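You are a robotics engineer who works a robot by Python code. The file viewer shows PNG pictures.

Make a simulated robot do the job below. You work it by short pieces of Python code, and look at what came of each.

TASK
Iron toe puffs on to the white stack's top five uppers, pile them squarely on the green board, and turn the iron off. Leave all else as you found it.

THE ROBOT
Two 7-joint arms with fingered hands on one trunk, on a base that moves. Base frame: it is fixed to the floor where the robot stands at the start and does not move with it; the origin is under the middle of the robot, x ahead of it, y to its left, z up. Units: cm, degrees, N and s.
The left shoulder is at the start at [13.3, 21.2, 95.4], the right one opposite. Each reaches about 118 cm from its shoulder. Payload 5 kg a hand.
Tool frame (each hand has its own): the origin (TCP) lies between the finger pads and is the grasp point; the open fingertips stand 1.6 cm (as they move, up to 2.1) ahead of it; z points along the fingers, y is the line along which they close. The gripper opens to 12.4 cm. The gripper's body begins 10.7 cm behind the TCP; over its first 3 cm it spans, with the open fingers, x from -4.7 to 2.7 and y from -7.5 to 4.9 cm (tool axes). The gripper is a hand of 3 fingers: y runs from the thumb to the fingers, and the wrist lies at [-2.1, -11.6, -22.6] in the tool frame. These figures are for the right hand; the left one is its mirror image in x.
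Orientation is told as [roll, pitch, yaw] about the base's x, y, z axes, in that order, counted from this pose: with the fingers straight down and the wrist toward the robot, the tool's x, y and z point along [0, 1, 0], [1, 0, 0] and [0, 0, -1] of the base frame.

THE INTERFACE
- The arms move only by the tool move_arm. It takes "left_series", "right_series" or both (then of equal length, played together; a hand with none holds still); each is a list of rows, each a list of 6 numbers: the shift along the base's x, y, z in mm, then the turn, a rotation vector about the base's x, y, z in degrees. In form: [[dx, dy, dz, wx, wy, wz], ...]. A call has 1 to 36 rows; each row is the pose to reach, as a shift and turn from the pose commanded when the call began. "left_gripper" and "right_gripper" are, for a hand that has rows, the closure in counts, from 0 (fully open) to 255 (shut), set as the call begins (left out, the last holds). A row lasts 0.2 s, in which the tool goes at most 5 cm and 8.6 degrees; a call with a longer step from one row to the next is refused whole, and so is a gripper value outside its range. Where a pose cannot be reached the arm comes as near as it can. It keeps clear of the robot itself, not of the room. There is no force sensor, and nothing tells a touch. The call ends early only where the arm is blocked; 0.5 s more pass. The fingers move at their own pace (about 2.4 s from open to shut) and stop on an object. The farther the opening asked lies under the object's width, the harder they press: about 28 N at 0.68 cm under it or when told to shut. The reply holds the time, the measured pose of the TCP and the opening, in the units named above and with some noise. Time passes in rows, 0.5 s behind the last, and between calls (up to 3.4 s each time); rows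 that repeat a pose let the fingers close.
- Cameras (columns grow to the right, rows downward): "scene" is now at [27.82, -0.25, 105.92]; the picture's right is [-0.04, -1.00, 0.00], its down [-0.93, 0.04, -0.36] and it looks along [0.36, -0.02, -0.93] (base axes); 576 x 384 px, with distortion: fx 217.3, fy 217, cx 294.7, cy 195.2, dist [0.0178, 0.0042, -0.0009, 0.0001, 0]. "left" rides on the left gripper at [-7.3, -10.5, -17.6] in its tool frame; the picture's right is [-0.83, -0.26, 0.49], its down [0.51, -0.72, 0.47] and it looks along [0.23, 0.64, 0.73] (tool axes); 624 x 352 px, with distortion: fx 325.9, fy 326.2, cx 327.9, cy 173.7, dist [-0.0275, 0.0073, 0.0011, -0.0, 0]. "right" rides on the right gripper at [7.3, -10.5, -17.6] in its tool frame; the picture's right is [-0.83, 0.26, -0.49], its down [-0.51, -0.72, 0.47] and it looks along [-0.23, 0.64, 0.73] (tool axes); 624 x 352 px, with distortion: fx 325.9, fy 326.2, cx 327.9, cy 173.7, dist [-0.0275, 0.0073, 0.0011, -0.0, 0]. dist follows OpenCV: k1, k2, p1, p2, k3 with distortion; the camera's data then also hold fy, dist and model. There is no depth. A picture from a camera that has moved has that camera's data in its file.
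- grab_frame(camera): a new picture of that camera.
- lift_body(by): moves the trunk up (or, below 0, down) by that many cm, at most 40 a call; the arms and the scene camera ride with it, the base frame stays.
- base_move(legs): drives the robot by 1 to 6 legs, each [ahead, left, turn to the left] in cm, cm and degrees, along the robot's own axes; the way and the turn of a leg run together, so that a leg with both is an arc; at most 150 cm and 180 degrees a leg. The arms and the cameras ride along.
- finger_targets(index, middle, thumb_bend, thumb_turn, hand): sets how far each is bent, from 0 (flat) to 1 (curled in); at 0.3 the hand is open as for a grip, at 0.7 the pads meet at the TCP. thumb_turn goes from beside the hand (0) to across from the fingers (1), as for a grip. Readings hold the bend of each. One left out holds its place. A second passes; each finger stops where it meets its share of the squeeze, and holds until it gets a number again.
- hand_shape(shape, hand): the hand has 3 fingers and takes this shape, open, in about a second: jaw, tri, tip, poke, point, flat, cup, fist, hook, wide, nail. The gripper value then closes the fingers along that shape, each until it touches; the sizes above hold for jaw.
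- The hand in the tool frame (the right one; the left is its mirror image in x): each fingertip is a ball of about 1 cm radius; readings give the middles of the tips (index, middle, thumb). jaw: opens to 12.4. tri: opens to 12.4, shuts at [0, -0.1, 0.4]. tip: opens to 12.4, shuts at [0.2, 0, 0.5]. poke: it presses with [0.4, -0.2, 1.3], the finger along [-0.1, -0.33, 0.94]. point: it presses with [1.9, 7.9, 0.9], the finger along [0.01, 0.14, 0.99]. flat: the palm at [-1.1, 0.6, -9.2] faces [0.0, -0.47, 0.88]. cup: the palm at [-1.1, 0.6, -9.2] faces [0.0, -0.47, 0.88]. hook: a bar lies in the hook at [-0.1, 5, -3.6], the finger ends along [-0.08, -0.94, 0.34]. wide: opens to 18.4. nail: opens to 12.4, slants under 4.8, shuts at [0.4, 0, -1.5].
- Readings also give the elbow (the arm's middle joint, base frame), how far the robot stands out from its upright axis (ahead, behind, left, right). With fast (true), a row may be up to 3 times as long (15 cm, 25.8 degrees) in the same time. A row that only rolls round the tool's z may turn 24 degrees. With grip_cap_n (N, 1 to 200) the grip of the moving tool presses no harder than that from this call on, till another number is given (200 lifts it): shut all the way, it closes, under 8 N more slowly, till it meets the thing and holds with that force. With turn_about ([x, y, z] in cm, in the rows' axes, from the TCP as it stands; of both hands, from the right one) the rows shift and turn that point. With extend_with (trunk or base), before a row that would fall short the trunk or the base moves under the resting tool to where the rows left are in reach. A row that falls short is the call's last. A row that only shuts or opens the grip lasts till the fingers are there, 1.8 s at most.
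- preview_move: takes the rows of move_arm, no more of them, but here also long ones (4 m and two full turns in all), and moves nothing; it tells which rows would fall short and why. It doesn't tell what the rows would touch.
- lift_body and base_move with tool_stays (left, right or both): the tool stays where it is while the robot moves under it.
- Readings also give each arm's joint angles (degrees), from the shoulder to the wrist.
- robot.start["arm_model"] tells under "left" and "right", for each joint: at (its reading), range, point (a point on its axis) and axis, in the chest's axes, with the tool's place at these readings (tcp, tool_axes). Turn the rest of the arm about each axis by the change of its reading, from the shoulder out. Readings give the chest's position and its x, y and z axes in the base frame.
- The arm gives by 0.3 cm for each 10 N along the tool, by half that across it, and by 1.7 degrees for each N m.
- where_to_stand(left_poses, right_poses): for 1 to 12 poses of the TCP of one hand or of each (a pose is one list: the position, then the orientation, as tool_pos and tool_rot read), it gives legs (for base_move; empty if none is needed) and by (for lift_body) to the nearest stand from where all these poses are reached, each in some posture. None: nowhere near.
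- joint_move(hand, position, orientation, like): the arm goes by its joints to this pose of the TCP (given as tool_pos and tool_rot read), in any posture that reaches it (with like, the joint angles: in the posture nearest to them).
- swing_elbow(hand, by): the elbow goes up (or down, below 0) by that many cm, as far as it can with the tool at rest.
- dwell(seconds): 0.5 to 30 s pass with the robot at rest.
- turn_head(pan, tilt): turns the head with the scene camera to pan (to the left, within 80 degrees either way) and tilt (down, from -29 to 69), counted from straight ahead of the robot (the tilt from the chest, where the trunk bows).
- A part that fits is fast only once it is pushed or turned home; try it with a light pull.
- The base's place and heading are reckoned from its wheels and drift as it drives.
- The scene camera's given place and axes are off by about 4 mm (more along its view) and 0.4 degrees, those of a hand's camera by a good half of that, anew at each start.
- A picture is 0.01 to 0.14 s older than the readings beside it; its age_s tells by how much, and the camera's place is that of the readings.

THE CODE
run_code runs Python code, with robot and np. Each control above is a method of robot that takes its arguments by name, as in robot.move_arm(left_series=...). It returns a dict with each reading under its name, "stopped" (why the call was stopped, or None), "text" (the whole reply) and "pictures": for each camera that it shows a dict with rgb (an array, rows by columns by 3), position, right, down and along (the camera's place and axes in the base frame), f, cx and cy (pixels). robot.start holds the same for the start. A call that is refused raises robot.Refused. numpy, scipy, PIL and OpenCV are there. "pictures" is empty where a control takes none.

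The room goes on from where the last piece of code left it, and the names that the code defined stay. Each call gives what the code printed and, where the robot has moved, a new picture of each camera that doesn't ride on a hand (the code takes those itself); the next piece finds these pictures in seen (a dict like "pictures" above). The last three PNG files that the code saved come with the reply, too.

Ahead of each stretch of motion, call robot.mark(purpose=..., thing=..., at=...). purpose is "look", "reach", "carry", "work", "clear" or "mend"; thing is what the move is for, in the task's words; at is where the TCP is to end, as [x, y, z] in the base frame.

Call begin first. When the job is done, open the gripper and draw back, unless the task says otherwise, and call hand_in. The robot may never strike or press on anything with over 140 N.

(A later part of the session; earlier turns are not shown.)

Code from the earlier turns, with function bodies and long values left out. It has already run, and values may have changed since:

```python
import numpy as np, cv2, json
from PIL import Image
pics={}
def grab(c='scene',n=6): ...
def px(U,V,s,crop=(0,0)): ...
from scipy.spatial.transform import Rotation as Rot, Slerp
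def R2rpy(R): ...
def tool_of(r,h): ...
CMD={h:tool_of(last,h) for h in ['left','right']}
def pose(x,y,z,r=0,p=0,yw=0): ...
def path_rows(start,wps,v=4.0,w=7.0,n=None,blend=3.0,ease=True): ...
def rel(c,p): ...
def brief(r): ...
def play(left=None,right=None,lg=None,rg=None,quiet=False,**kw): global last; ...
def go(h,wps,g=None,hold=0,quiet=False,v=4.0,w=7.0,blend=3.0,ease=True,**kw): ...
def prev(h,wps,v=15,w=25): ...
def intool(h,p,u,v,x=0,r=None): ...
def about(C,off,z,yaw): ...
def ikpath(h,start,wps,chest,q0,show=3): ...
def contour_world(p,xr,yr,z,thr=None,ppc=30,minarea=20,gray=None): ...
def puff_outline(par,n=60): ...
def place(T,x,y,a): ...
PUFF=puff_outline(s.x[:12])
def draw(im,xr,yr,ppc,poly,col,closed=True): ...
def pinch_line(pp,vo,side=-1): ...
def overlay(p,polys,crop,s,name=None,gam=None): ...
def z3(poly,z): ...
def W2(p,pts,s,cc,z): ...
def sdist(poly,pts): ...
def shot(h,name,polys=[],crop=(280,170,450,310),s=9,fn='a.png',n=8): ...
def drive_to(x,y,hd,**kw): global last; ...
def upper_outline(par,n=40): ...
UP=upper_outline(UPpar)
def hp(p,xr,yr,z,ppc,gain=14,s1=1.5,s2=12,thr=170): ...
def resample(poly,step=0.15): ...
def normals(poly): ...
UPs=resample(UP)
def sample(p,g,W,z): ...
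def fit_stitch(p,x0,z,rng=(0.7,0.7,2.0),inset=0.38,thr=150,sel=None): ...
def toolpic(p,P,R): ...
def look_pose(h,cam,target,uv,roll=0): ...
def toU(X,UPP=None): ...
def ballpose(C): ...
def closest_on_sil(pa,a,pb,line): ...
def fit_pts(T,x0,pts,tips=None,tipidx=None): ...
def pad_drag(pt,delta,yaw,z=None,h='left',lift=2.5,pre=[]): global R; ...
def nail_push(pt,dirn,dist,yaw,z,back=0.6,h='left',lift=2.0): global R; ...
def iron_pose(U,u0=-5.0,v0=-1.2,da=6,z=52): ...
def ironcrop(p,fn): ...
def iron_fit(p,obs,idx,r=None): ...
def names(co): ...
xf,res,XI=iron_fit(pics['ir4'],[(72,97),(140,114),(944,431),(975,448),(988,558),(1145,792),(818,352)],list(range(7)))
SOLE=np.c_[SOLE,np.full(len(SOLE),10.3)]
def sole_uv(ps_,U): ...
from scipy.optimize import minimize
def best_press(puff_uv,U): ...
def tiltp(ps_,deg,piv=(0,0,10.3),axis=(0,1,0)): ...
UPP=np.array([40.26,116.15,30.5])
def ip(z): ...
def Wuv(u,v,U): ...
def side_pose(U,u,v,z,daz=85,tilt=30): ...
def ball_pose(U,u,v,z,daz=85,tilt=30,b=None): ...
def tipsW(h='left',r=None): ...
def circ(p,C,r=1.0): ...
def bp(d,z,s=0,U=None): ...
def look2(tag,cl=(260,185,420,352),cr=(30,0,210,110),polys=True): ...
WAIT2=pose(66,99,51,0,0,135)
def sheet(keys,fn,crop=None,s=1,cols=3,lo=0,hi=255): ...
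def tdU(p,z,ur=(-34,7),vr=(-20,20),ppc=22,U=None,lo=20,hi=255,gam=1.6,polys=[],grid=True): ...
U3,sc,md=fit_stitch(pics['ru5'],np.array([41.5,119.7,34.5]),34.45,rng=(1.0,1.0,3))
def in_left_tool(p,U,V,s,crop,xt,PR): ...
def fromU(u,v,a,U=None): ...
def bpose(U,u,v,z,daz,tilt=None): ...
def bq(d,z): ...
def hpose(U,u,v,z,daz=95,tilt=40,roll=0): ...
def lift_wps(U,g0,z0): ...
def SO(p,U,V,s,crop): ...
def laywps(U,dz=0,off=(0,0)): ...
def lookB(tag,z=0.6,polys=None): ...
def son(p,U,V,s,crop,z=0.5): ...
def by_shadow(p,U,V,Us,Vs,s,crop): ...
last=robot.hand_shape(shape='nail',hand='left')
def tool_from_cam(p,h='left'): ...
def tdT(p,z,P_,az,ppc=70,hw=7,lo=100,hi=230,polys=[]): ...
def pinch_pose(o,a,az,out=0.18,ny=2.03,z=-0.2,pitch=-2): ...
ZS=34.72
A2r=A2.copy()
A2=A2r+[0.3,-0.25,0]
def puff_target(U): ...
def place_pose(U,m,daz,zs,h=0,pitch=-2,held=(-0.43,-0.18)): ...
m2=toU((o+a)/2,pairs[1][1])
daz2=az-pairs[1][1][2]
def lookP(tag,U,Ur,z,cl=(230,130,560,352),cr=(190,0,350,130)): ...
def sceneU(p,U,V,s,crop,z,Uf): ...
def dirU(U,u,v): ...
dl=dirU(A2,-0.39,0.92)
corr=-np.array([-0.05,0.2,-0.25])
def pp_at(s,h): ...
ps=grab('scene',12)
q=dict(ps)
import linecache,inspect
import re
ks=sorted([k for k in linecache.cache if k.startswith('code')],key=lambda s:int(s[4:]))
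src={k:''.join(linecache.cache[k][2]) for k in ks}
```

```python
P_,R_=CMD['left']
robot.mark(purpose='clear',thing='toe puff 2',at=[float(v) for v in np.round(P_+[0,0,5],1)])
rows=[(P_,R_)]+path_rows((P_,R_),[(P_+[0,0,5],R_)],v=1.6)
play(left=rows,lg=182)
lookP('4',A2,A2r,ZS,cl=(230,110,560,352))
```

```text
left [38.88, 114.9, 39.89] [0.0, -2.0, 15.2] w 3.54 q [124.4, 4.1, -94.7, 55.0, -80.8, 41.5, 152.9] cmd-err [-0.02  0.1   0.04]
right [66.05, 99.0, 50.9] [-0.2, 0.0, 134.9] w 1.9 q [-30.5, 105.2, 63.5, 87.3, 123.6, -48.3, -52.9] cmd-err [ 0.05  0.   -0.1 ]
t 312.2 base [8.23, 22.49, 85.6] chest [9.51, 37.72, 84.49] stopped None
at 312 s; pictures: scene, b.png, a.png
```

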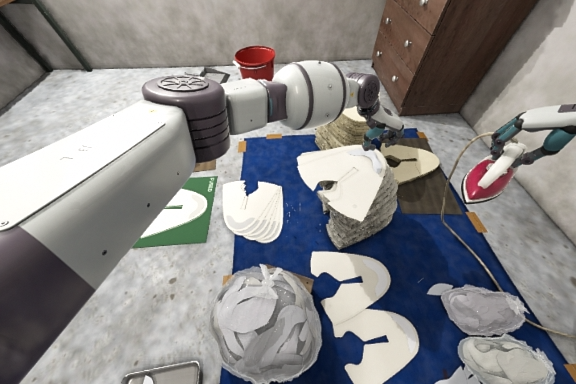

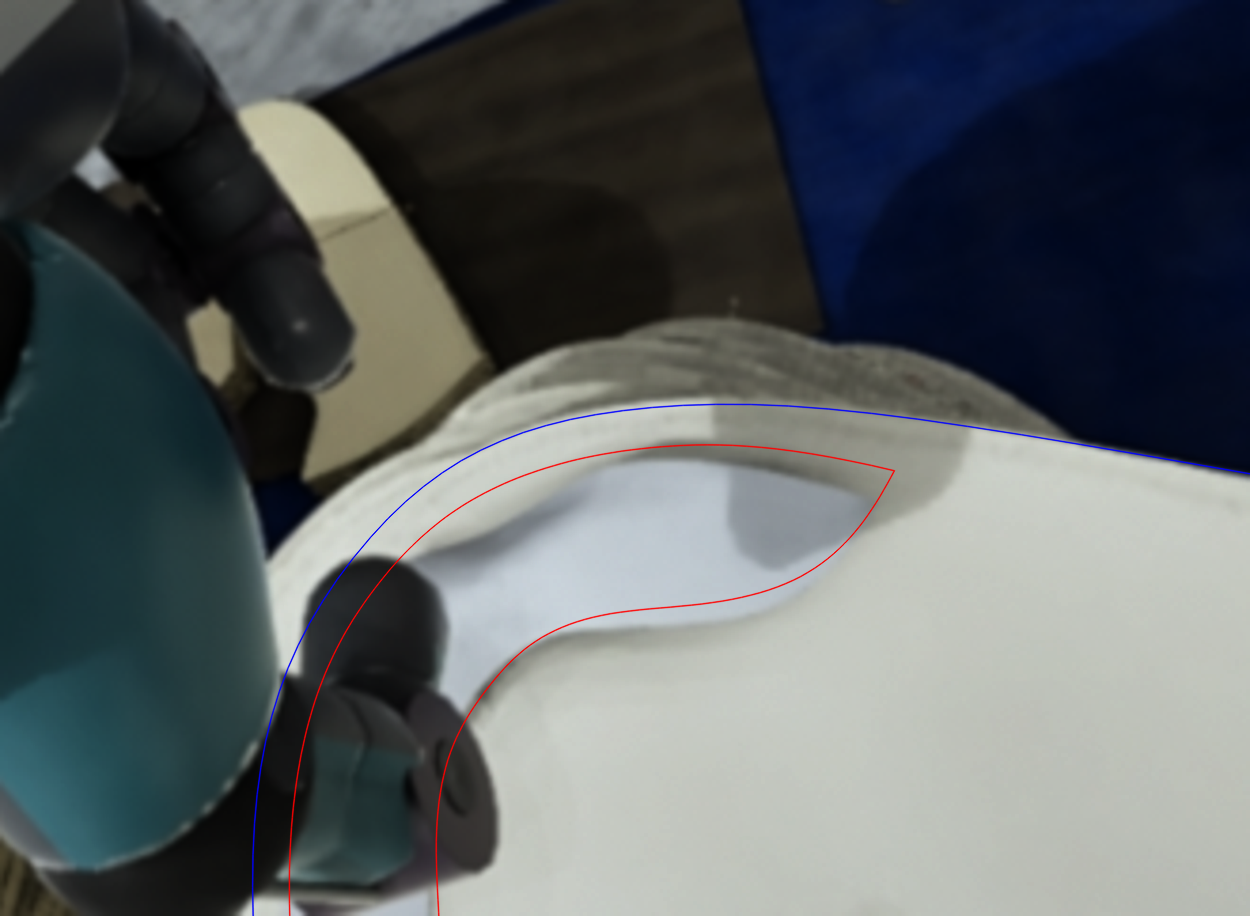

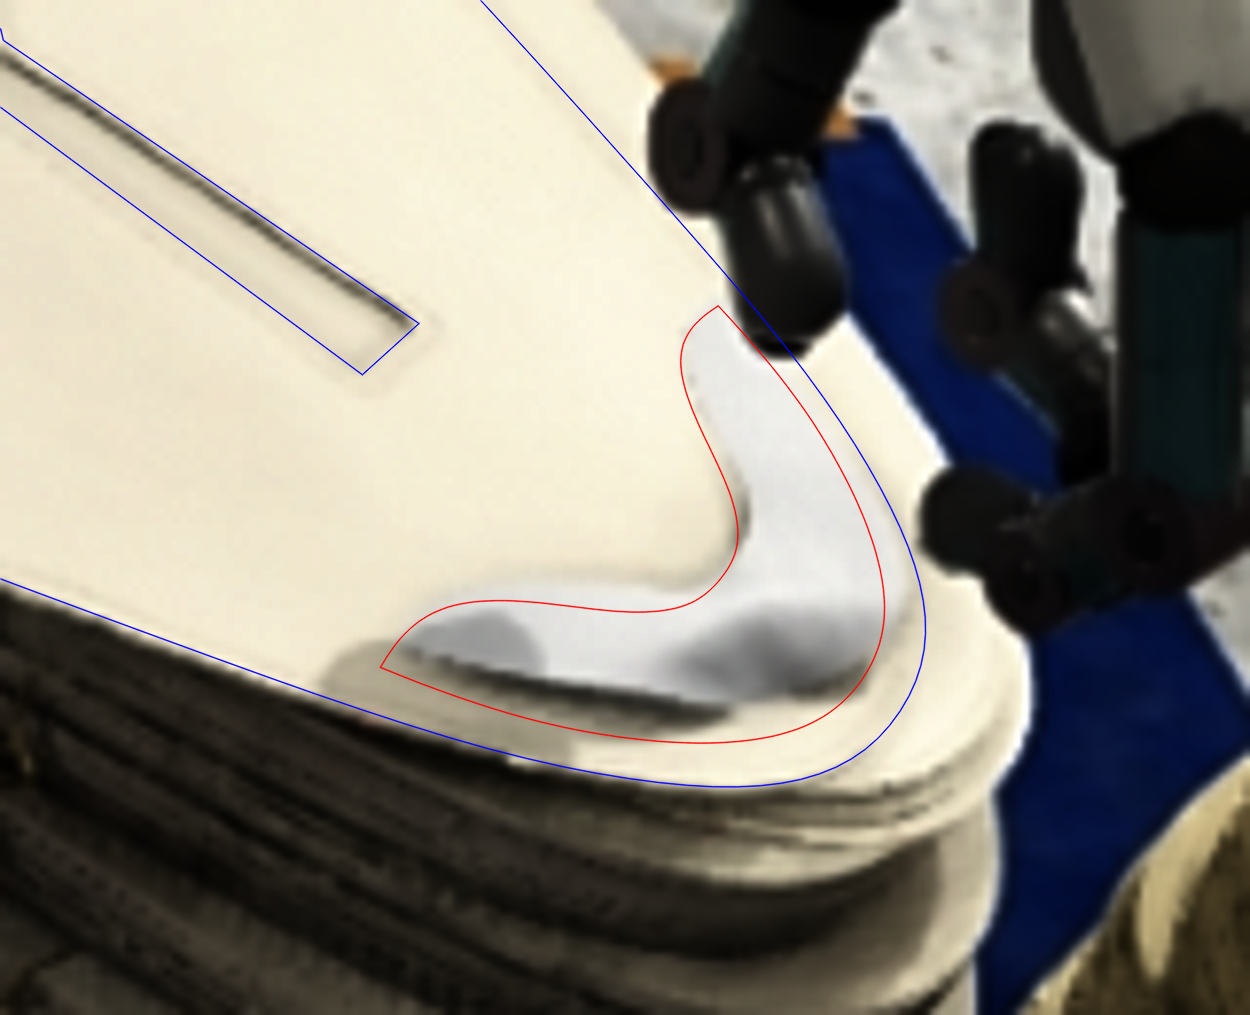

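```python
for k in ks:
    s=src[k]
    for m_ in re.findall(r"robot\.mark\(purpose='(\w+)',thing='([^']*)'",s):
        if 55<int(k[4:])<100: print(k,m_)
print(np.round(SOLE[::max(1,len(SOLE)//20)],1))
print('puff tips',np.round(PUFF[[0,59,60,119]],2),PUFF.shape, PUFF[:,0].min(),PUFF[:,0].max(),PUFF[:,1].min(),PUFF[:,1].max())
pl=[(place(UP,*A2),(0,0,255)),(place(PUFF,*puff_target(A2)),(255,0,0))]
plr=[(place(UP,*A2r),(0,0,255)),(place(PUFF,*puff_target(A2r)),(255,0,0))]
Image.fromarray(np.hstack([tdU(pics['p4'],ZS+0.1,ur=(-11,3),vr=(-10,10),ppc=40,U=A2,polys=pl,lo=60,hi=230),tdU(pics['rp4'],ZS+0.1,ur=(-11,3),vr=(-10,10),ppc=40,U=A2r,polys=plr,lo=120,hi=255,gam=2.5)])).save('a.png')
```

```text
code81 ('reach', 'iron')
code83 ('reach', 'iron')
code84 ('carry', 'iron')
code87 ('carry', 'iron')
code93 ('work', 'toe puff 1 (press with the iron)')
code94 ('work', 'toe puff 1 (press with the iron)')
code96 ('clear', 'iron')
code98 ('work', 'toe puff 1 (press its near end)')
code98 ('clear', 'iron')
[[13.   0.4 10.3]
 [11.2 -0.7 10.3]
 [ 9.4 -1.8 10.3]
 [ 7.3 -2.8 10.3]
 [ 4.8 -3.6 10.3]
 [ 2.4 -4.2 10.3]
 [-0.7 -4.7 10.3]
 [-4.  -4.9 10.3]
 [-7.4 -4.9 10.3]
 [-7.4  4.1 10.3]
 [-4.   4.5 10.3]
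 [-0.7  4.6 10.3]
 [ 2.4  4.3 10.3]
 [ 4.8  4.  10.3]
 [ 7.3  3.3 10.3]
 [ 9.4  2.5 10.3]
 [11.2  1.7 10.3]
 [13.   0.7 10.3]]
puff tips [[-0.    0.  ]
 [-7.17  7.77]
 [-7.17  7.77]
 [-3.47  0.  ]] (240, 2) -7.2612639838383215 -0.0 -7.77260499640952 7.77260499640952
at 312 s; pictures: a.png
```

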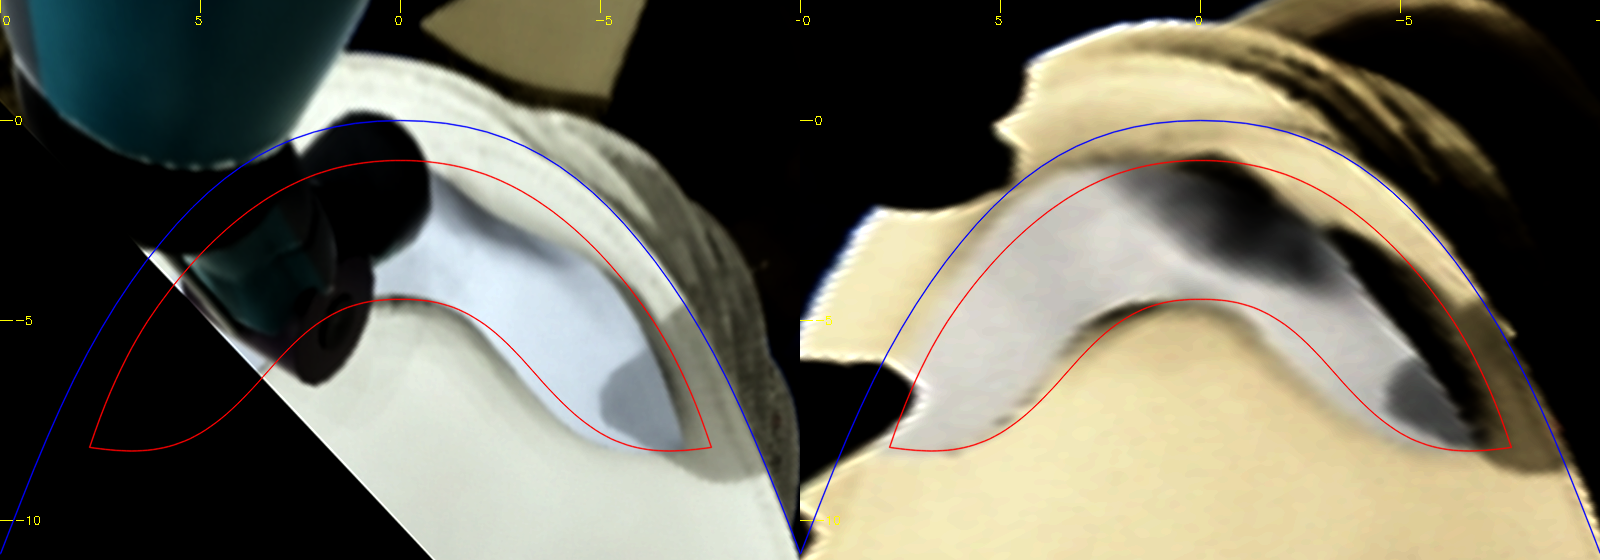

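```python
SOLEH=SOLE.copy(); SOLEH[:,0]=np.maximum(SOLEH[:,0],-5.3)
def cover(x,puv,U):
    P_,R_=iron_pose(U,*x); S=np.array([toU(q,U)[:2] for q in SOLEH@R_.T+P_]).astype(np.float32)
    return np.array([cv2.pointPolygonTest(S,(float(a),float(b)),True) for a,b in puv])
puv=(PUFF-[1,0])[::4]
def two(x): return -np.maximum(cover(x[:3],puv,A2r),cover(x[3:],puv,A2r)).min()
best=None
for x0_ in [(-5,-3.5,4,-5,1.5,14),(-5,-4,-5,-5,3,15),(-5.5,-4,15,-4.5,2,10)]:
    s=minimize(lambda x: two(x)+0.002*((x[2]-8)**2+(x[5]-8)**2),x0_,method='Nelder-Mead',options=dict(initial_simplex=np.vstack([x0_,np.array(x0_)+np.diag([.5,.8,4,.5,.8,4])]),maxfev=500)); print(np.round(s.x,1),-two(s.x))
for x in [(-5,-3.5,4),(-5,1.5,12),(-5,-2.3,12),(-4.8,-2.4,14)]:
    c=cover(x,puv,A2r); print(x,round(c.min(),2),(c>0).mean().round(2),(c>0.4).mean().round(2))
s=minimize(lambda x:-cover(x,puv,A2r).min(),[-5,-2,12],method='Nelder-Mead',options=dict(initial_simplex=np.array([[-5,-2,12],[-4.6,-2,12],[-5,-1.5,12],[-5,-2,15.]]))); print('single',s.x,-s.fun)
```

```text
[-4.8 -3.5  5.1 -4.8  1.5 12.9] 1.060613401529429
[-4.6 -3.5  3.  -4.9  2.2  9.7] 0.98334489080327
[-4.9 -3.1  5.8 -4.7  1.5 13.9] 1.0702227072048158
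(-5, -3.5, 4) -1.38 0.75 0.67
(-5, 1.5, 12) -3.02 0.75 0.72
(-5, -2.3, 12) -0.39 0.85 0.75
(-4.8, -2.4, 14) -0.34 0.87 0.73
single [-4.7  -1.67 11.72] 0.12860150941054377
at 312 s; pictures: none, as the robot has not moved
```

```python
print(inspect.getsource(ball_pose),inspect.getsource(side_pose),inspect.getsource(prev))
def ipz(U,x,z): return tiltp(iron_pose(U,*x,z=z),-2.3)
SP1=(-4.8,-3.4,5.5); SP2=(-4.8,1.5,13)
PARK=bpose(A2,-33,-15,44,50); print(PARK[0],R2rpy(PARK[1]))
ll=path_rows(CMD['left'],[pose(30,110,46,0,-12,25),pose(23,97,47,0,-30,55),PARK],v=4,w=7,blend=4)
rr=path_rows(CMD['right'],[pose(55,104,52,0,0,100),ipz(A2r,SP1,51),ipz(A2r,SP1,46.3)],v=3,w=6.5,blend=2.5)
rr=[CMD['right']]*3+rr
print(len(ll),len(rr))
N=max(len(ll),len(rr)); ll2=ll+[ll[-1]]*(N-len(ll)); rr2=rr+[rr[-1]]*(N-len(rr))
ex=[ipz(A2r,SP1,43.85),ipz(A2r,SP2,43.85)]
print(robot.preview_move(left_series=[rel(CMD['left'],p) for p in ll2+[ll2[-1]]*2],right_series=[rel(CMD['right'],p) for p in rr2+ex])['text'][:900])
print([round(float(np.linalg.norm(a[0]-b[0])),0) for a,b in zip(ll2,rr2)])
```

```text
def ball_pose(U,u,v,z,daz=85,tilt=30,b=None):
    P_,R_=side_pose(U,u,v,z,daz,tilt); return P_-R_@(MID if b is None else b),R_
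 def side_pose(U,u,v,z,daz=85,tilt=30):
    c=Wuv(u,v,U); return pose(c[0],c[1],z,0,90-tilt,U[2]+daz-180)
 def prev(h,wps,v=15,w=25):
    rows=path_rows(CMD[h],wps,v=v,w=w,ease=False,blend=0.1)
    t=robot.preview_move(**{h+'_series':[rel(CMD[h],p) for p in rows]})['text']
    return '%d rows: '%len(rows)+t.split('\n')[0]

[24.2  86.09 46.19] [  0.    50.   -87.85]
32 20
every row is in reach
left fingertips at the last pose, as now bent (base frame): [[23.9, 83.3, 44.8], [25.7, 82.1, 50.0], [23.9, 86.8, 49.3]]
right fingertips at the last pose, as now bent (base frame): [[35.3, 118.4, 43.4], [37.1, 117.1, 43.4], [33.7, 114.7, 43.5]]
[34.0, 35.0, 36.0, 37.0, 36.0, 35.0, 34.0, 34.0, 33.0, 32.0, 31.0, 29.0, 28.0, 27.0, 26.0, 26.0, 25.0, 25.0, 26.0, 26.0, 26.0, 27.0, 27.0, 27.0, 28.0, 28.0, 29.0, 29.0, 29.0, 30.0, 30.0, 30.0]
at 312 s; pictures: scene
```

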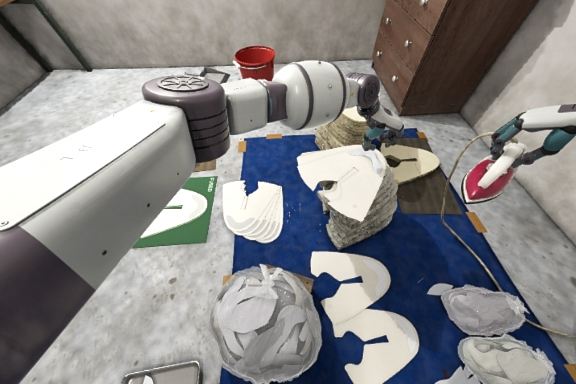

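```python
ll=path_rows(CMD['left'],[pose(31,111,46.5,0,8,-10),pose(24,98,48,0,30,-55),PARK],v=4,w=7.5,blend=4)
rr=path_rows(CMD['right'],[pose(55,104,52,0,0,100),ipz(A2r,SP1,51),ipz(A2r,SP1,46.6)],v=3,w=6.5,blend=2.5)
rr=[CMD['right']]*2+rr
N=max(len(ll),len(rr)); ll2=ll+[ll[-1]]*(N-len(ll)); rr2=rr+[rr[-1]]*(N-len(rr))
t=robot.preview_move(left_series=[rel(CMD['left'],p) for p in ll2],right_series=[rel(CMD['right'],p) for p in rr2])['text']; print(len(ll),len(rr),t[:200])
print([round(float(np.linalg.norm(a[0]-b[0])),0) for a,b in zip(ll2,rr2)])
assert t.startswith('every')
robot.mark(purpose='carry',thing='iron (to toe puff 2)',at=[float(v) for v in np.round(ipz(A2r,SP1,43.85)[0],1)])
play(left=ll,right=rr)
print(last['right_fingertips'],last['right_elbow'],last['left_elbow'])
pL=grab('left',6); pics['i2a']=pL; pr=grab('right',4); pics['ri2a']=pr
P_,R_=tool_of(last,'right')
overlay(pL,[(SOLEH@R_.T+P_,(0,255,0)),(z3(place(UP,*A2),ZS),(0,0,255)),(z3(place(PUFF,*puff_target(A2)),ZS+0.1),(255,0,0))],(0,0,624,352),2,'b.png',gam=1.2)
overlay(pr,[(SOLEH@R_.T+P_,(0,255,0)),(z3(place(UP,*A2r),ZS),(0,0,255)),(z3(place(PUFF,*puff_target(A2r)),ZS+0.1),(255,0,0))],(0,0,624,352),2,'a.png',gam=1.2)
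```

```text
17 19 every row is in reach
left fingertips at the last pose, as now bent (base frame): [[23.9, 83.3, 44.8], [25.7, 82.1, 50.0], [23.9, 86.8, 49.3]]
right fingertips at the last pose, as now bent (base fram
[34.0, 34.0, 35.0, 34.0, 33.0, 31.0, 30.0, 29.0, 28.0, 28.0, 27.0, 27.0, 27.0, 27.0, 29.0, 30.0, 30.0, 30.0, 30.0]
left [24.24, 86.21, 46.18] [0.1, 49.8, -87.7] w 3.56 q [142.5, 9.8, -112.4, 117.0, -107.8, 74.2, 117.9] cmd-err [ 0.04  0.12 -0.01]
right [38.46, 112.79, 46.54] [-2.2, -0.1, 48.8] w 1.87 q [-33.2, 142.8, 59.4, 95.2, 56.5, -72.5, 105.6] cmd-err [ 0.2  -0.12 -0.05]
t 316.5 base [8.23, 22.49, 85.6] chest [9.43, 37.66, 84.7] stopped None
[[0.93, 1.78, 0.33], [-1.61, 1.73, 0.41], [0.03, -2.17, 0.4]] [60.21, 74.76, 87.65] [-12.85, 88.87, 85.82]
at 317 s; pictures: scene, b.png, a.png
```

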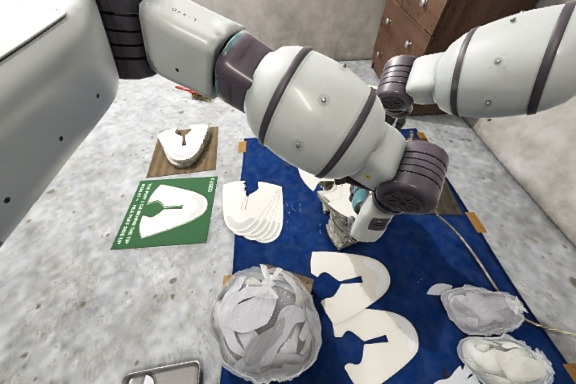

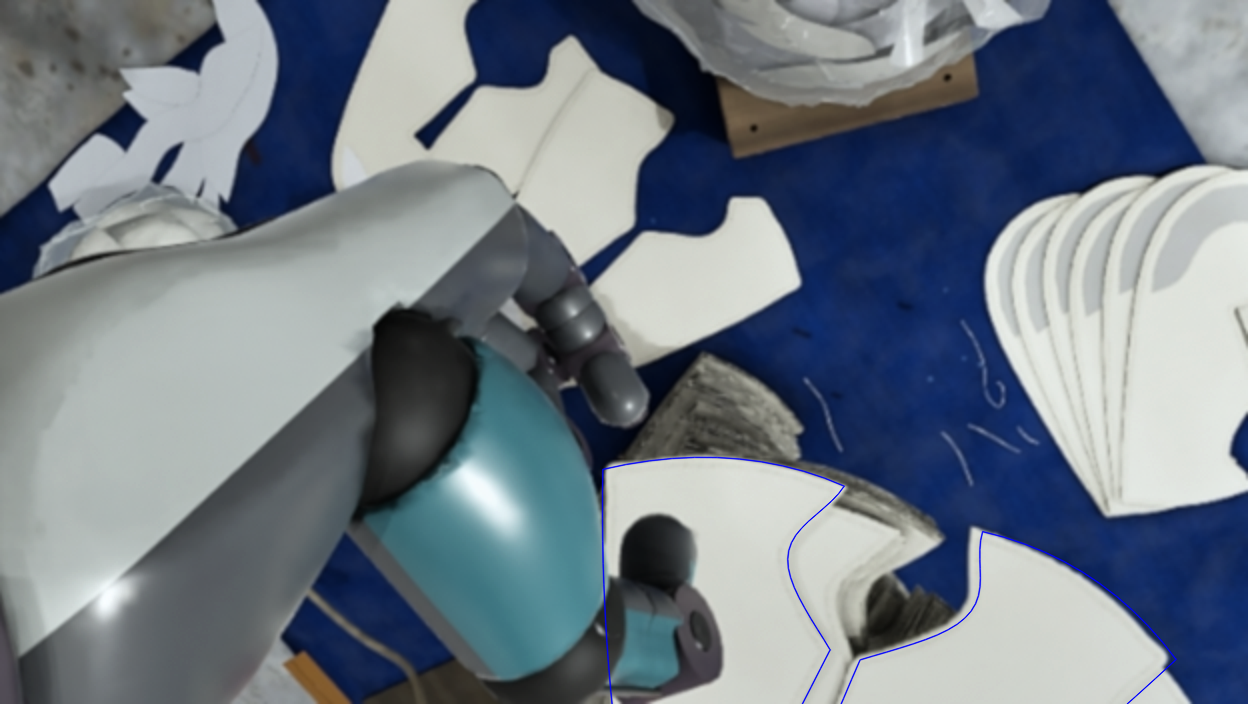

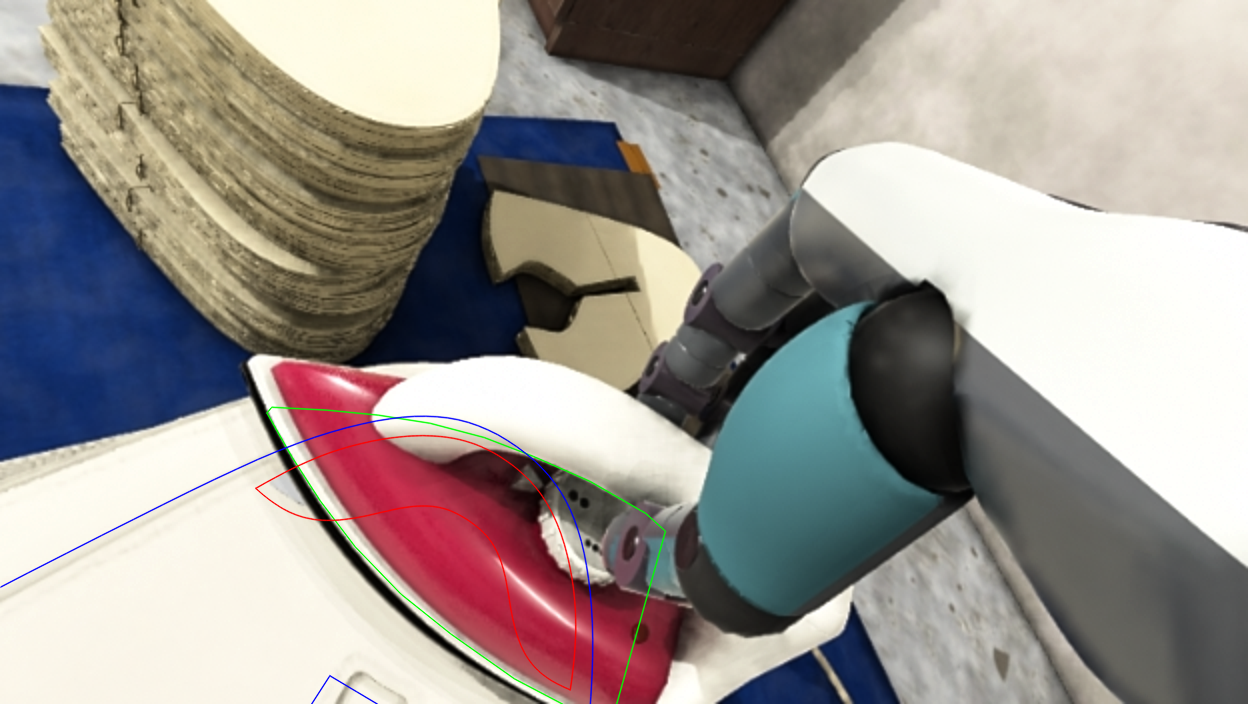

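```python
a=pics['ir4']['rgb']; b=pics['ri2a']['rgb']; c=pics['rp4']['rgb']; d=pics['pr1']['rgb']
def cr_(x): return np.array(Image.fromarray(x).crop((100,150,440,352)).resize((850,505),Image.BICUBIC))
Image.fromarray(np.vstack([np.hstack([cr_(a),cr_(d)]),np.hstack([cr_(c),cr_(b)])])).save('a.png')
```

```text
at 317 s; pictures: a.png
```

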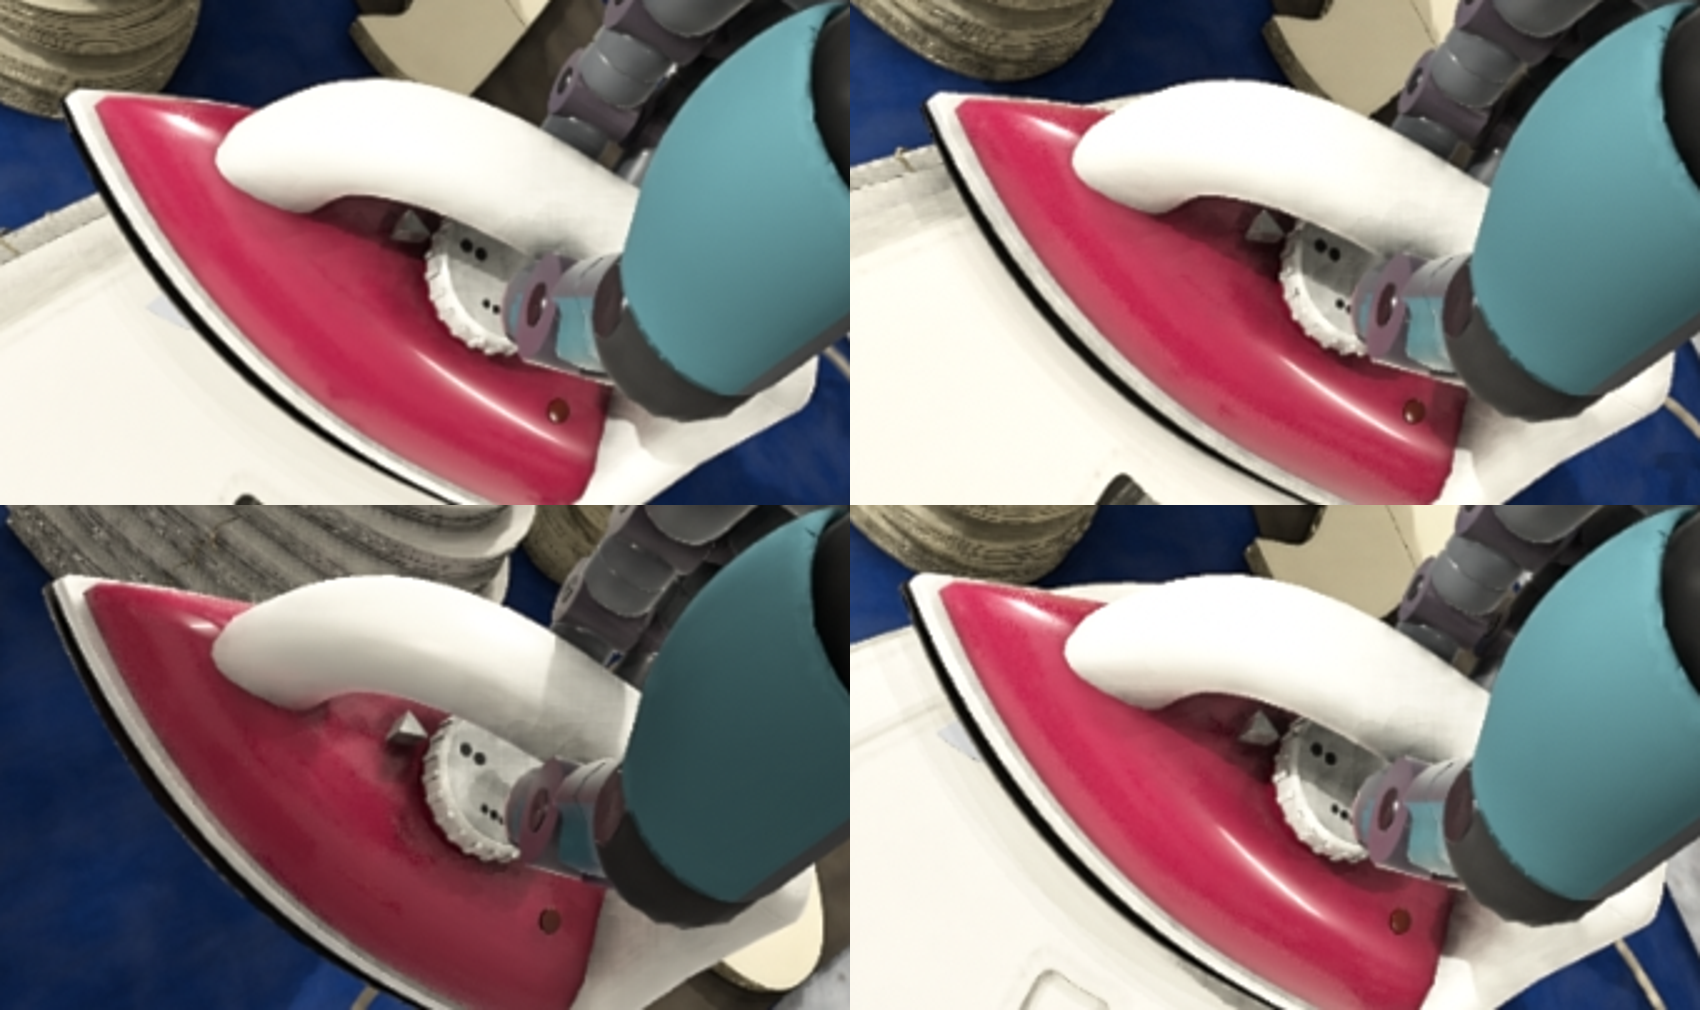

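```python
cc=(115,170)
OBS0=[(72,97),(140,114),(944,431),(975,448),(988,558),(1145,792),(818,352)]
def iron_track(p,ref='ir4',guess=None,r=None):
    A=pics[ref]['rgb'].astype(np.float32); B=p['rgb'].astype(np.float32)
    def feat(im): 
        s=im.sum(2)+30; return np.dstack([(im[...,0]-im[...,1])/s*4,np.log(s)*0.5]).astype(np.float32)
    FA=cv2.resize(feat(A),None,fx=4,fy=4,interpolation=cv2.INTER_CUBIC); FB=cv2.resize(feat(B),None,fx=4,fy=4,interpolation=cv2.INTER_CUBIC)
    out=[];idx=[]
    for i in [1,2,4,5,6]:
        u,v=px(*OBS0[i],5.5,cc); U,V=int(round((u+.5)*4)),int(round((v+.5)*4)); h=24; S=70
        ch=[0] if i==1 else [0,1]
        T=np.ascontiguousarray(FA[V-h:V+h,U-h:U+h][...,ch]); W=np.ascontiguousarray(FB[V-h-S:V+h+S,U-h-S:U+h+S][...,ch])
        M=cv2.matchTemplate(W,T,cv2.TM_CCOEFF_NORMED); _,mx,_,loc=cv2.minMaxLoc(M); d=(np.array(loc)-S)/4
        out.append((OBS0[i][0]+d[0]*5.5,OBS0[i][1]+d[1]*5.5)); idx.append(i); print(i,d,round(mx,2),end='; ')
    x,res,XI=iron_fit(p,out,idx,r); print(); print('fit',np.round(x,2),res); return x
xi=iron_track(pics['ri2a'])
def iron_pts(x,T): return Rot.from_rotvec(np.radians(x[3:])).apply(T-[0,0,-1.3])+[0,0,-1.3]+x[:3]
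print('first fit',np.round(xf,2))
for x in (xf,xi): print(np.round(iron_pts(x,np.array([[13,0.5,10.3],[0,0,10.3],[-5.3,0,10.3],[0,4.5,10.3],[0,-4.5,10.3]])),2))
```

```text
1 [-2.25 -7.75] 1.0; 2 [ 0.   -0.25] 0.97; 4 [-0.75  0.25] 0.88; 5 [-3.    1.75] 0.63; 6 [ 0. -3.] 0.94; 
fit [ 0.07 -0.05 -0.65  0.92  5.42  2.1 ] [-0.  -0.2 -0.4 -0.9 -0.3 -0.3  0.1  0.   0.6  1.3]
first fit [ 0.08  0.18 -0.32  0.63  3.2   0.56]
[[13.7   0.69  9.24]
 [ 0.73  0.06  9.96]
 [-4.56  0.   10.26]
 [ 0.69  4.55 10.01]
 [ 0.77 -4.44  9.91]]
[[14.08  0.77  8.38]
 [ 1.17 -0.21  9.6 ]
 [-4.11 -0.41 10.09]
 [ 1.01  4.28  9.68]
 [ 1.33 -4.71  9.52]]
at 317 s; pictures: none, as the robot has not moved
```

```python
def ipz(U,x,z,t=None):
    P_,R_=tiltp(iron_pose(U,*x,z=z),-(ITILT if t is None else t)); return P_-R_@np.array([ISH,0,0]),R_
ITILT=4.7; ISH=0.45
ex=[ipz(A2r,SP1,45),ipz(A2r,SP1,43.5),ipz(A2r,SP2,45),ipz(A2r,SP2,43.5)]
t=robot.preview_move(right_series=[rel(CMD['right'],p) for p in ex])['text']; print(t[:500]); assert t.startswith('every')
def press(U,sp,z,secs=4.5,e0=-0.05,want=14,via=[]):
    rows=path_rows(CMD['right'],via+[ipz(U,sp,z+1.3)],v=2,w=5,blend=0.7)
    rows+=path_rows(rows[-1],[ipz(U,sp,z)],v=0.6)
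    play(right=rows+[rows[-1]],quiet=True); t0=last['clock']-0.8
    ez=(tool_of(last,'right')[0]-CMD['right'][0])[2]; F=(ez-e0)/0.03
    pr=grab('right',1); n=max(1,int(round((secs-0.8-0.6)/0.2)))
    dz=0
    if F<want-5: dz=-min(0.5,(want-F)*0.035); n+=2
    play(right=[ipz(U,sp,z+dz)]*n,quiet=True)
    e2=tool_of(last,'right')[0]-CMD['right'][0]
    print('z',z,'F %.0f'%F,'dz %.2f'%dz,'F2 %.0f'%((e2[2]-e0)/0.03),'err',np.round(e2,2),np.round(R2rpy(tool_of(last,'right')[1]),1),'t %.1f'%(last['clock']-t0))
    return z+dz,grab('right',1)
robot.mark(purpose='work',thing='toe puff 2 (press with the iron)',at=[float(v) for v in np.round(ipz(A2r,SP1,43.6)[0],1)])
zp,pics['pr2a']=press(A2r,SP1,43.6); r2a=last
zp,pics['pr2b']=press(A2r,SP2,zp,via=[ipz(A2r,SP1,zp+1.6),ipz(A2r,SP2,zp+1.7)]); r2b=last
robot.mark(purpose='clear',thing='iron',at=[66,99,51])
go('right',[ipz(A2r,SP2,49),pose(53,105,52,0,0,95),WAIT2],v=3.2,w=7,blend=2.5)
pr=grab('right',10); pics['rf2']=pr
for k_,r_ in (('pr2a',r2a),('pr2b',r2b),('rf2',last)): iron_track(pics[k_],r=r_)
Image.fromarray(tdU(pr,ZS+0.1,ur=(-11,3),vr=(-10,10),ppc=50,U=A2r,polys=plr,lo=120,hi=255,gam=2.5)).save('a.png')
overlay(pr,[],(150,0,350,130),6,'b.png',gam=2)
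```

```text
every row is in reach
right fingertips at the last pose, as now bent (base frame): [[35.2, 118.5, 43.0], [37.2, 117.0, 43.2], [33.8, 114.6, 43.1]]
z 43.6 F 16 dz 0.00 F2 14 err [-0.06 -0.12  0.38] [-4.8 -0.2 48.9] t 4.1
z 43.6 F 12 dz 0.00 F2 12 err [-0.08 -0.02  0.3 ] [-4.8 -0.2 56.4] t 4.1
left [24.26, 86.22, 46.13] [0.1, 49.7, -87.7] w 3.56 q [142.7, 9.8, -112.1, 117.2, -107.5, 74.4, 118.0] cmd-err [ 0.06  0.13 -0.06]
right [66.01, 98.96, 51.07] [-0.2, -0.2, 135.0] w 1.92 q [-33.5, 104.7, 67.5, 87.4, 122.3, -49.2, -52.4] cmd-err [ 0.01 -0.04  0.07]
t 330.6 base [8.23, 22.49, 85.6] chest [9.51, 37.71, 84.34] stopped None
1 [-1.75 -7.25] 1.0; 2 [ 1.25 -0.75] 0.97; 4 [ 1.   -0.25] 0.83; 5 [-1.5   0.75] 0.79; 6 [ 1.25 -2.25] 0.97; 
fit [-0.15  0.15 -0.61  0.42  5.5   1.59] [-0.  -0.1 -0.2 -0.5 -0.5  0.   0.1 -0.   0.6  0.6]
1 [ 0.25 -4.5 ] 0.98; 2 [ 2.   -0.25] 0.97; 4 [1.5 0. ] 0.91; 5 [0.5  0.75] 0.53; 6 [ 2.25 -1.25] 0.97; 
fit [-0.2   0.13 -0.73  0.18  4.26  1.33] [ 0.  -0.  -0.3 -0.4 -0.1  0.1 -0.  -0.1  0.3  0.4]
1 [ -6.  -11.5] 0.99; 2 [-0.75 -1.  ] 0.95; 4 [-1.5  -0.25] 0.95; 5 [-5.    0.75] 0.43; 6 [-1.75 -4.5 ] 0.7; 
fit [-0.08 -0.36 -0.61  0.6   6.86  1.74] [-0.1 -0.1 -0.6 -1.1 -0.6 -0.5  0.1  0.1  1.2  1.5]
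at 331 s; pictures: scene, a.png, b.png
```

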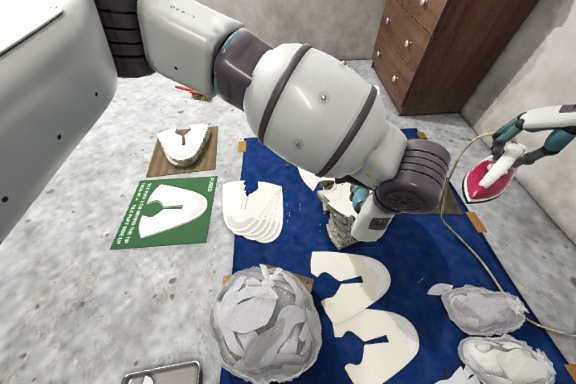

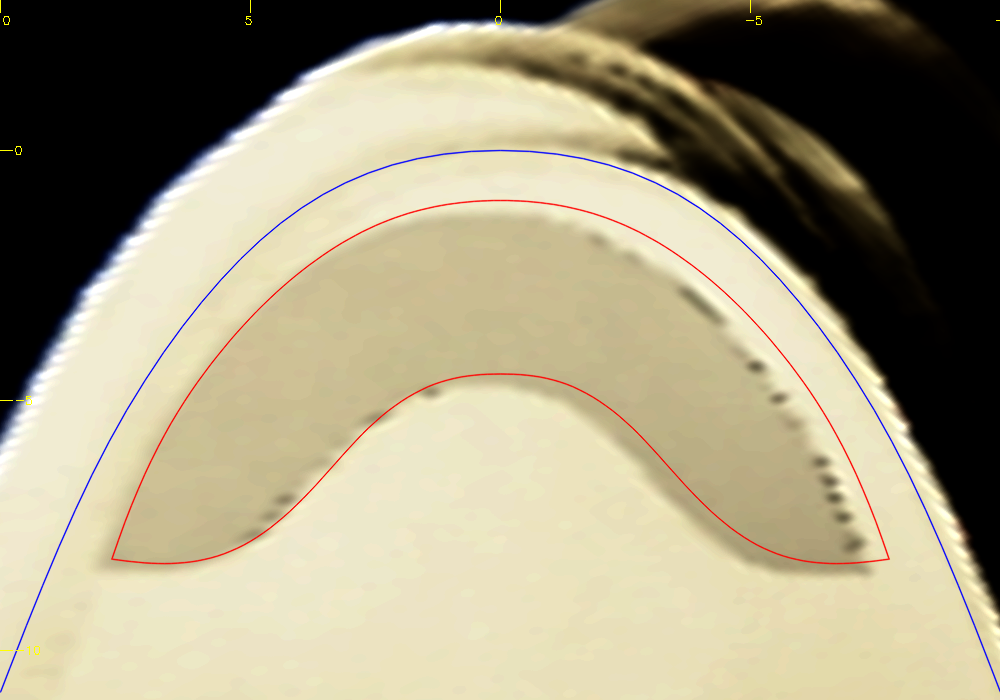

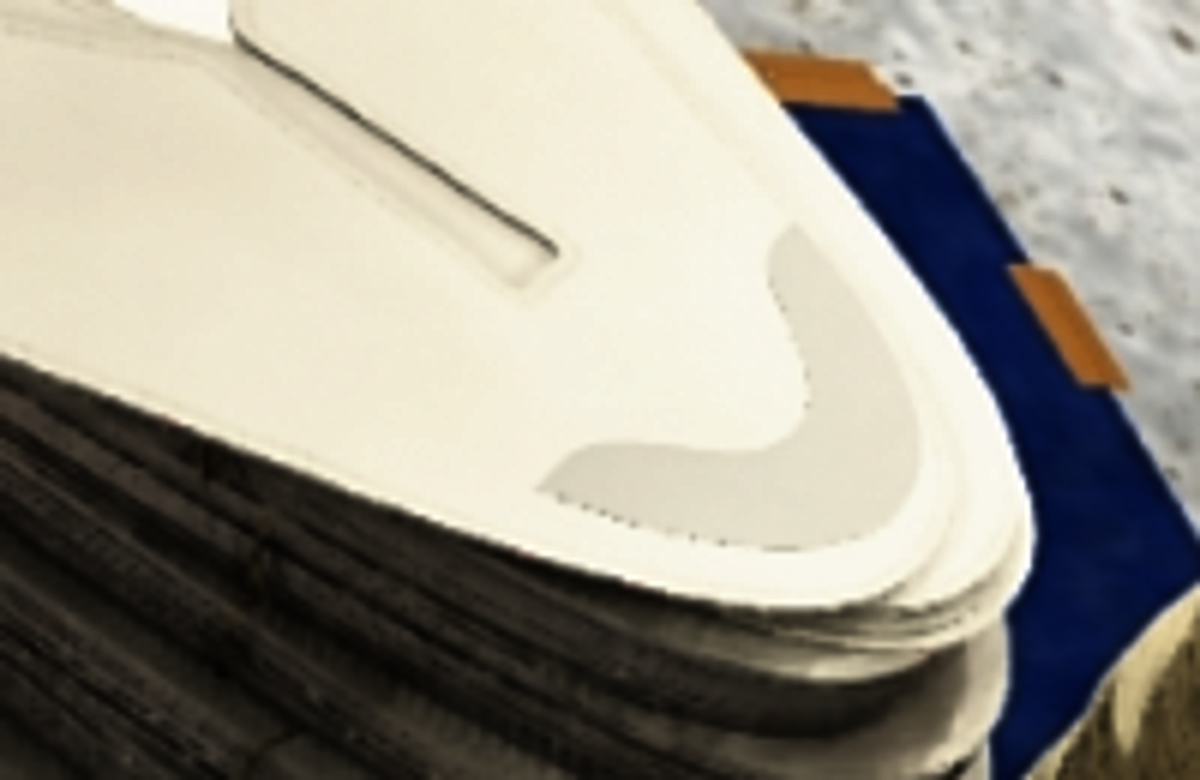

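```python
def edge_v(Uo,U,us):
    Q=np.array([toU(q,U)[:2] for q in place(UP,*Uo)]); Q2=[]
    for u in us:
        vs=[]
        for a,b in zip(Q,np.roll(Q,-1,0)):
            if (a[0]-u)*(b[0]-u)<=0 and a[0]!=b[0]: vs.append(a[1]+(b[1]-a[1])*(u-a[0])/(b[0]-a[0]))
        Q2.append(min(vs) if vs else np.nan)
    return np.array(Q2)
us=[-8,-12,-15,-18,-21,-24,-26]
print(U3)
for nm,Uo in (('A2',A2r),('U3',np.array([40.04,120.38,38.])),('bundle',UPP+[-.3,.3,0])): print(nm,np.round(edge_v(Uo,A2r,us),1))
A2b,sc,md=fit_stitch(pics['i2a'],A2,ZS,rng=(0.4,0.4,1),sel=UPs[:,1]<0); print(A2b,sc,md)
Image.fromarray(np.hstack([tdU(pics['i2a'],ZS,U=A2,polys=[(place(UP,*A2),(0,0,255)),(place(UP,40.34,120.1,38),(255,0,0))],lo=100,hi=240),tdU(pics['rf2'],ZS,U=A2r,polys=[(place(UP,*A2r),(0,0,255)),(place(UP,40.04,120.38,38),(255,0,0))],lo=100,gam=2.5)])).save('a.png')
```

```text
[ 40.04 120.38  37.95]
A2 [ -8.9 -10.4 -11.6 -12.6 -13.6 -14.5 -15.1]
U3 [ -7.2  -8.4  -9.3 -10.1 -10.8 -11.5 -11.9]
bundle [ -7.8  -8.8  -9.3  -9.8 -10.2 -10.5 -10.7]
[ 40.64 117.87  40.7 ] -626.2625644781888 -146.24461554893605
at 331 s; pictures: a.png
```

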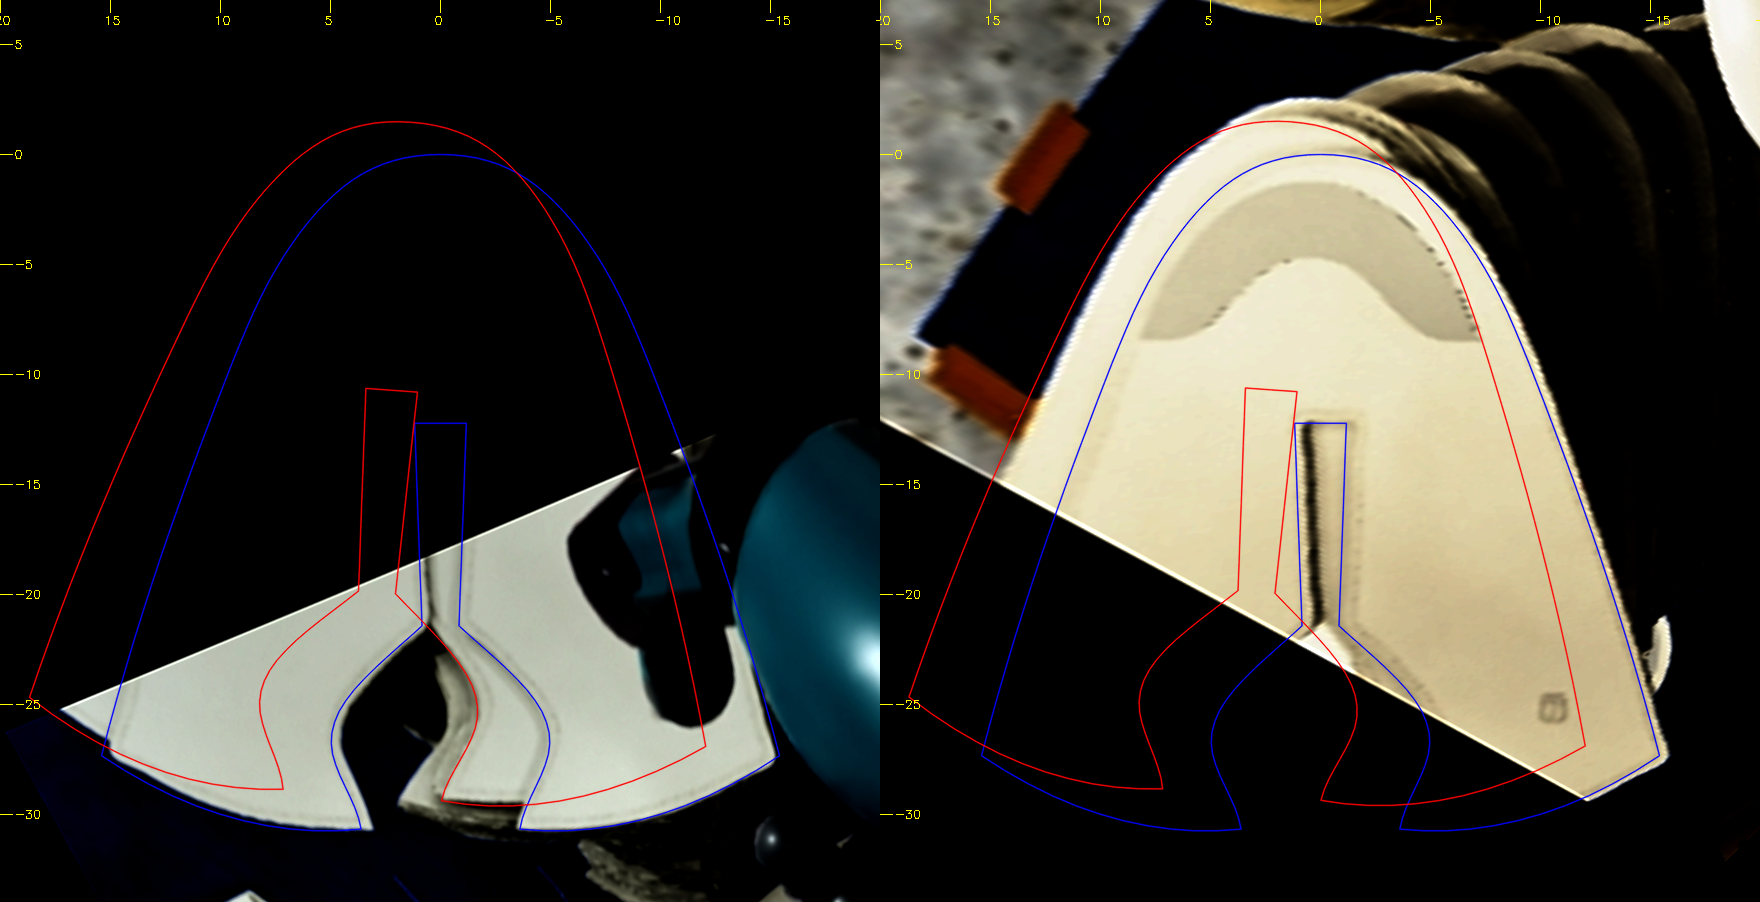

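```python
w1=[bpose(A2,-27,-20,38,78),bpose(A2,-19.2,-17,33.0,97),bpose(A2,-19.5,-14.5,33.0,97)]
rows=path_rows(CMD['left'],w1,v=2.8,w=6,blend=2)
w2=[bpose(A2,-19.5,-12.2,33.0,97),bpose(A2,-19.5,-12.1,35.7,97),bpose(A2,-18.2,-11,36.45,96),bpose(A2,-14.9,-8.85,36.45,95),bpose(A2,-6.8,-5.5,36.45,95)]
rows=rows[:-1]; rows+=path_rows(rows[-1],w2[:3],v=0.9,w=5,blend=0.45,ease=False); rows+=path_rows(rows[-1],w2[3:],v=1.7,blend=1)
t=robot.preview_move(left_series=[rel(CMD['left'],p) for p in rows[:36]])['text']; print(len(rows),t[:300]); assert t.startswith('every')
robot.mark(purpose='reach',thing='upper 2',at=[float(v) for v in np.round(rows[-1][0],1)])
last=robot.hand_shape(shape='jaw',hand='left')
play(left=rows,lg=193)
print(np.round([toU(t,A2) for t in tipsW()],2))
def lookG(tag,U,Ur,z):
    pL=grab('left',8); pics['g'+tag]=pL; pr=grab('right',8); pics['rg'+tag]=pr
    overlay(pL,[(circ(pL,t),(255,0,0)) for t in tipsW()]+[(z3(place(UP,*U),z),(0,200,0))],(200,0,624,352),2.8,'b.png',gam=1.5)
    overlay(pr,[(circ(pr,t),(255,0,0)) for t in tipsW()]+[(z3(place(UP,*Ur),z),(0,200,0))],(50,0,350,140),4.5,'a.png',gam=1.2)
lookG('2',A2,A2r,ZS)
```

```text
28 every row is in reach
left fingertips at the last pose, as now bent (base frame): [[38.7, 107.1, 37.3], [40.7, 107.5, 42.5], [36.2, 109.5, 41.8]]
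left [36.88, 109.27, 38.43] [-0.4, 50.2, -43.0] w 2.97 q [119.9, -15.3, -89.2, 43.6, -118.0, 86.7, 113.0] cmd-err [ 0.04  0.01 -0.21]
right [65.99, 98.96, 51.06] [-0.2, -0.1, 134.9] w 1.92 q [-34.8, 104.6, 69.0, 87.3, 121.7, -49.4, -51.9] cmd-err [-0.01 -0.04  0.06]
t 337.6 base [8.23, 22.49, 85.6] chest [9.41, 37.68, 84.53] stopped None
[[-9.05 -5.6  36.35]
 [-6.69 -5.45 36.23]
 [-8.55 -2.37 40.17]]
at 338 s; pictures: scene, b.png, a.png
```

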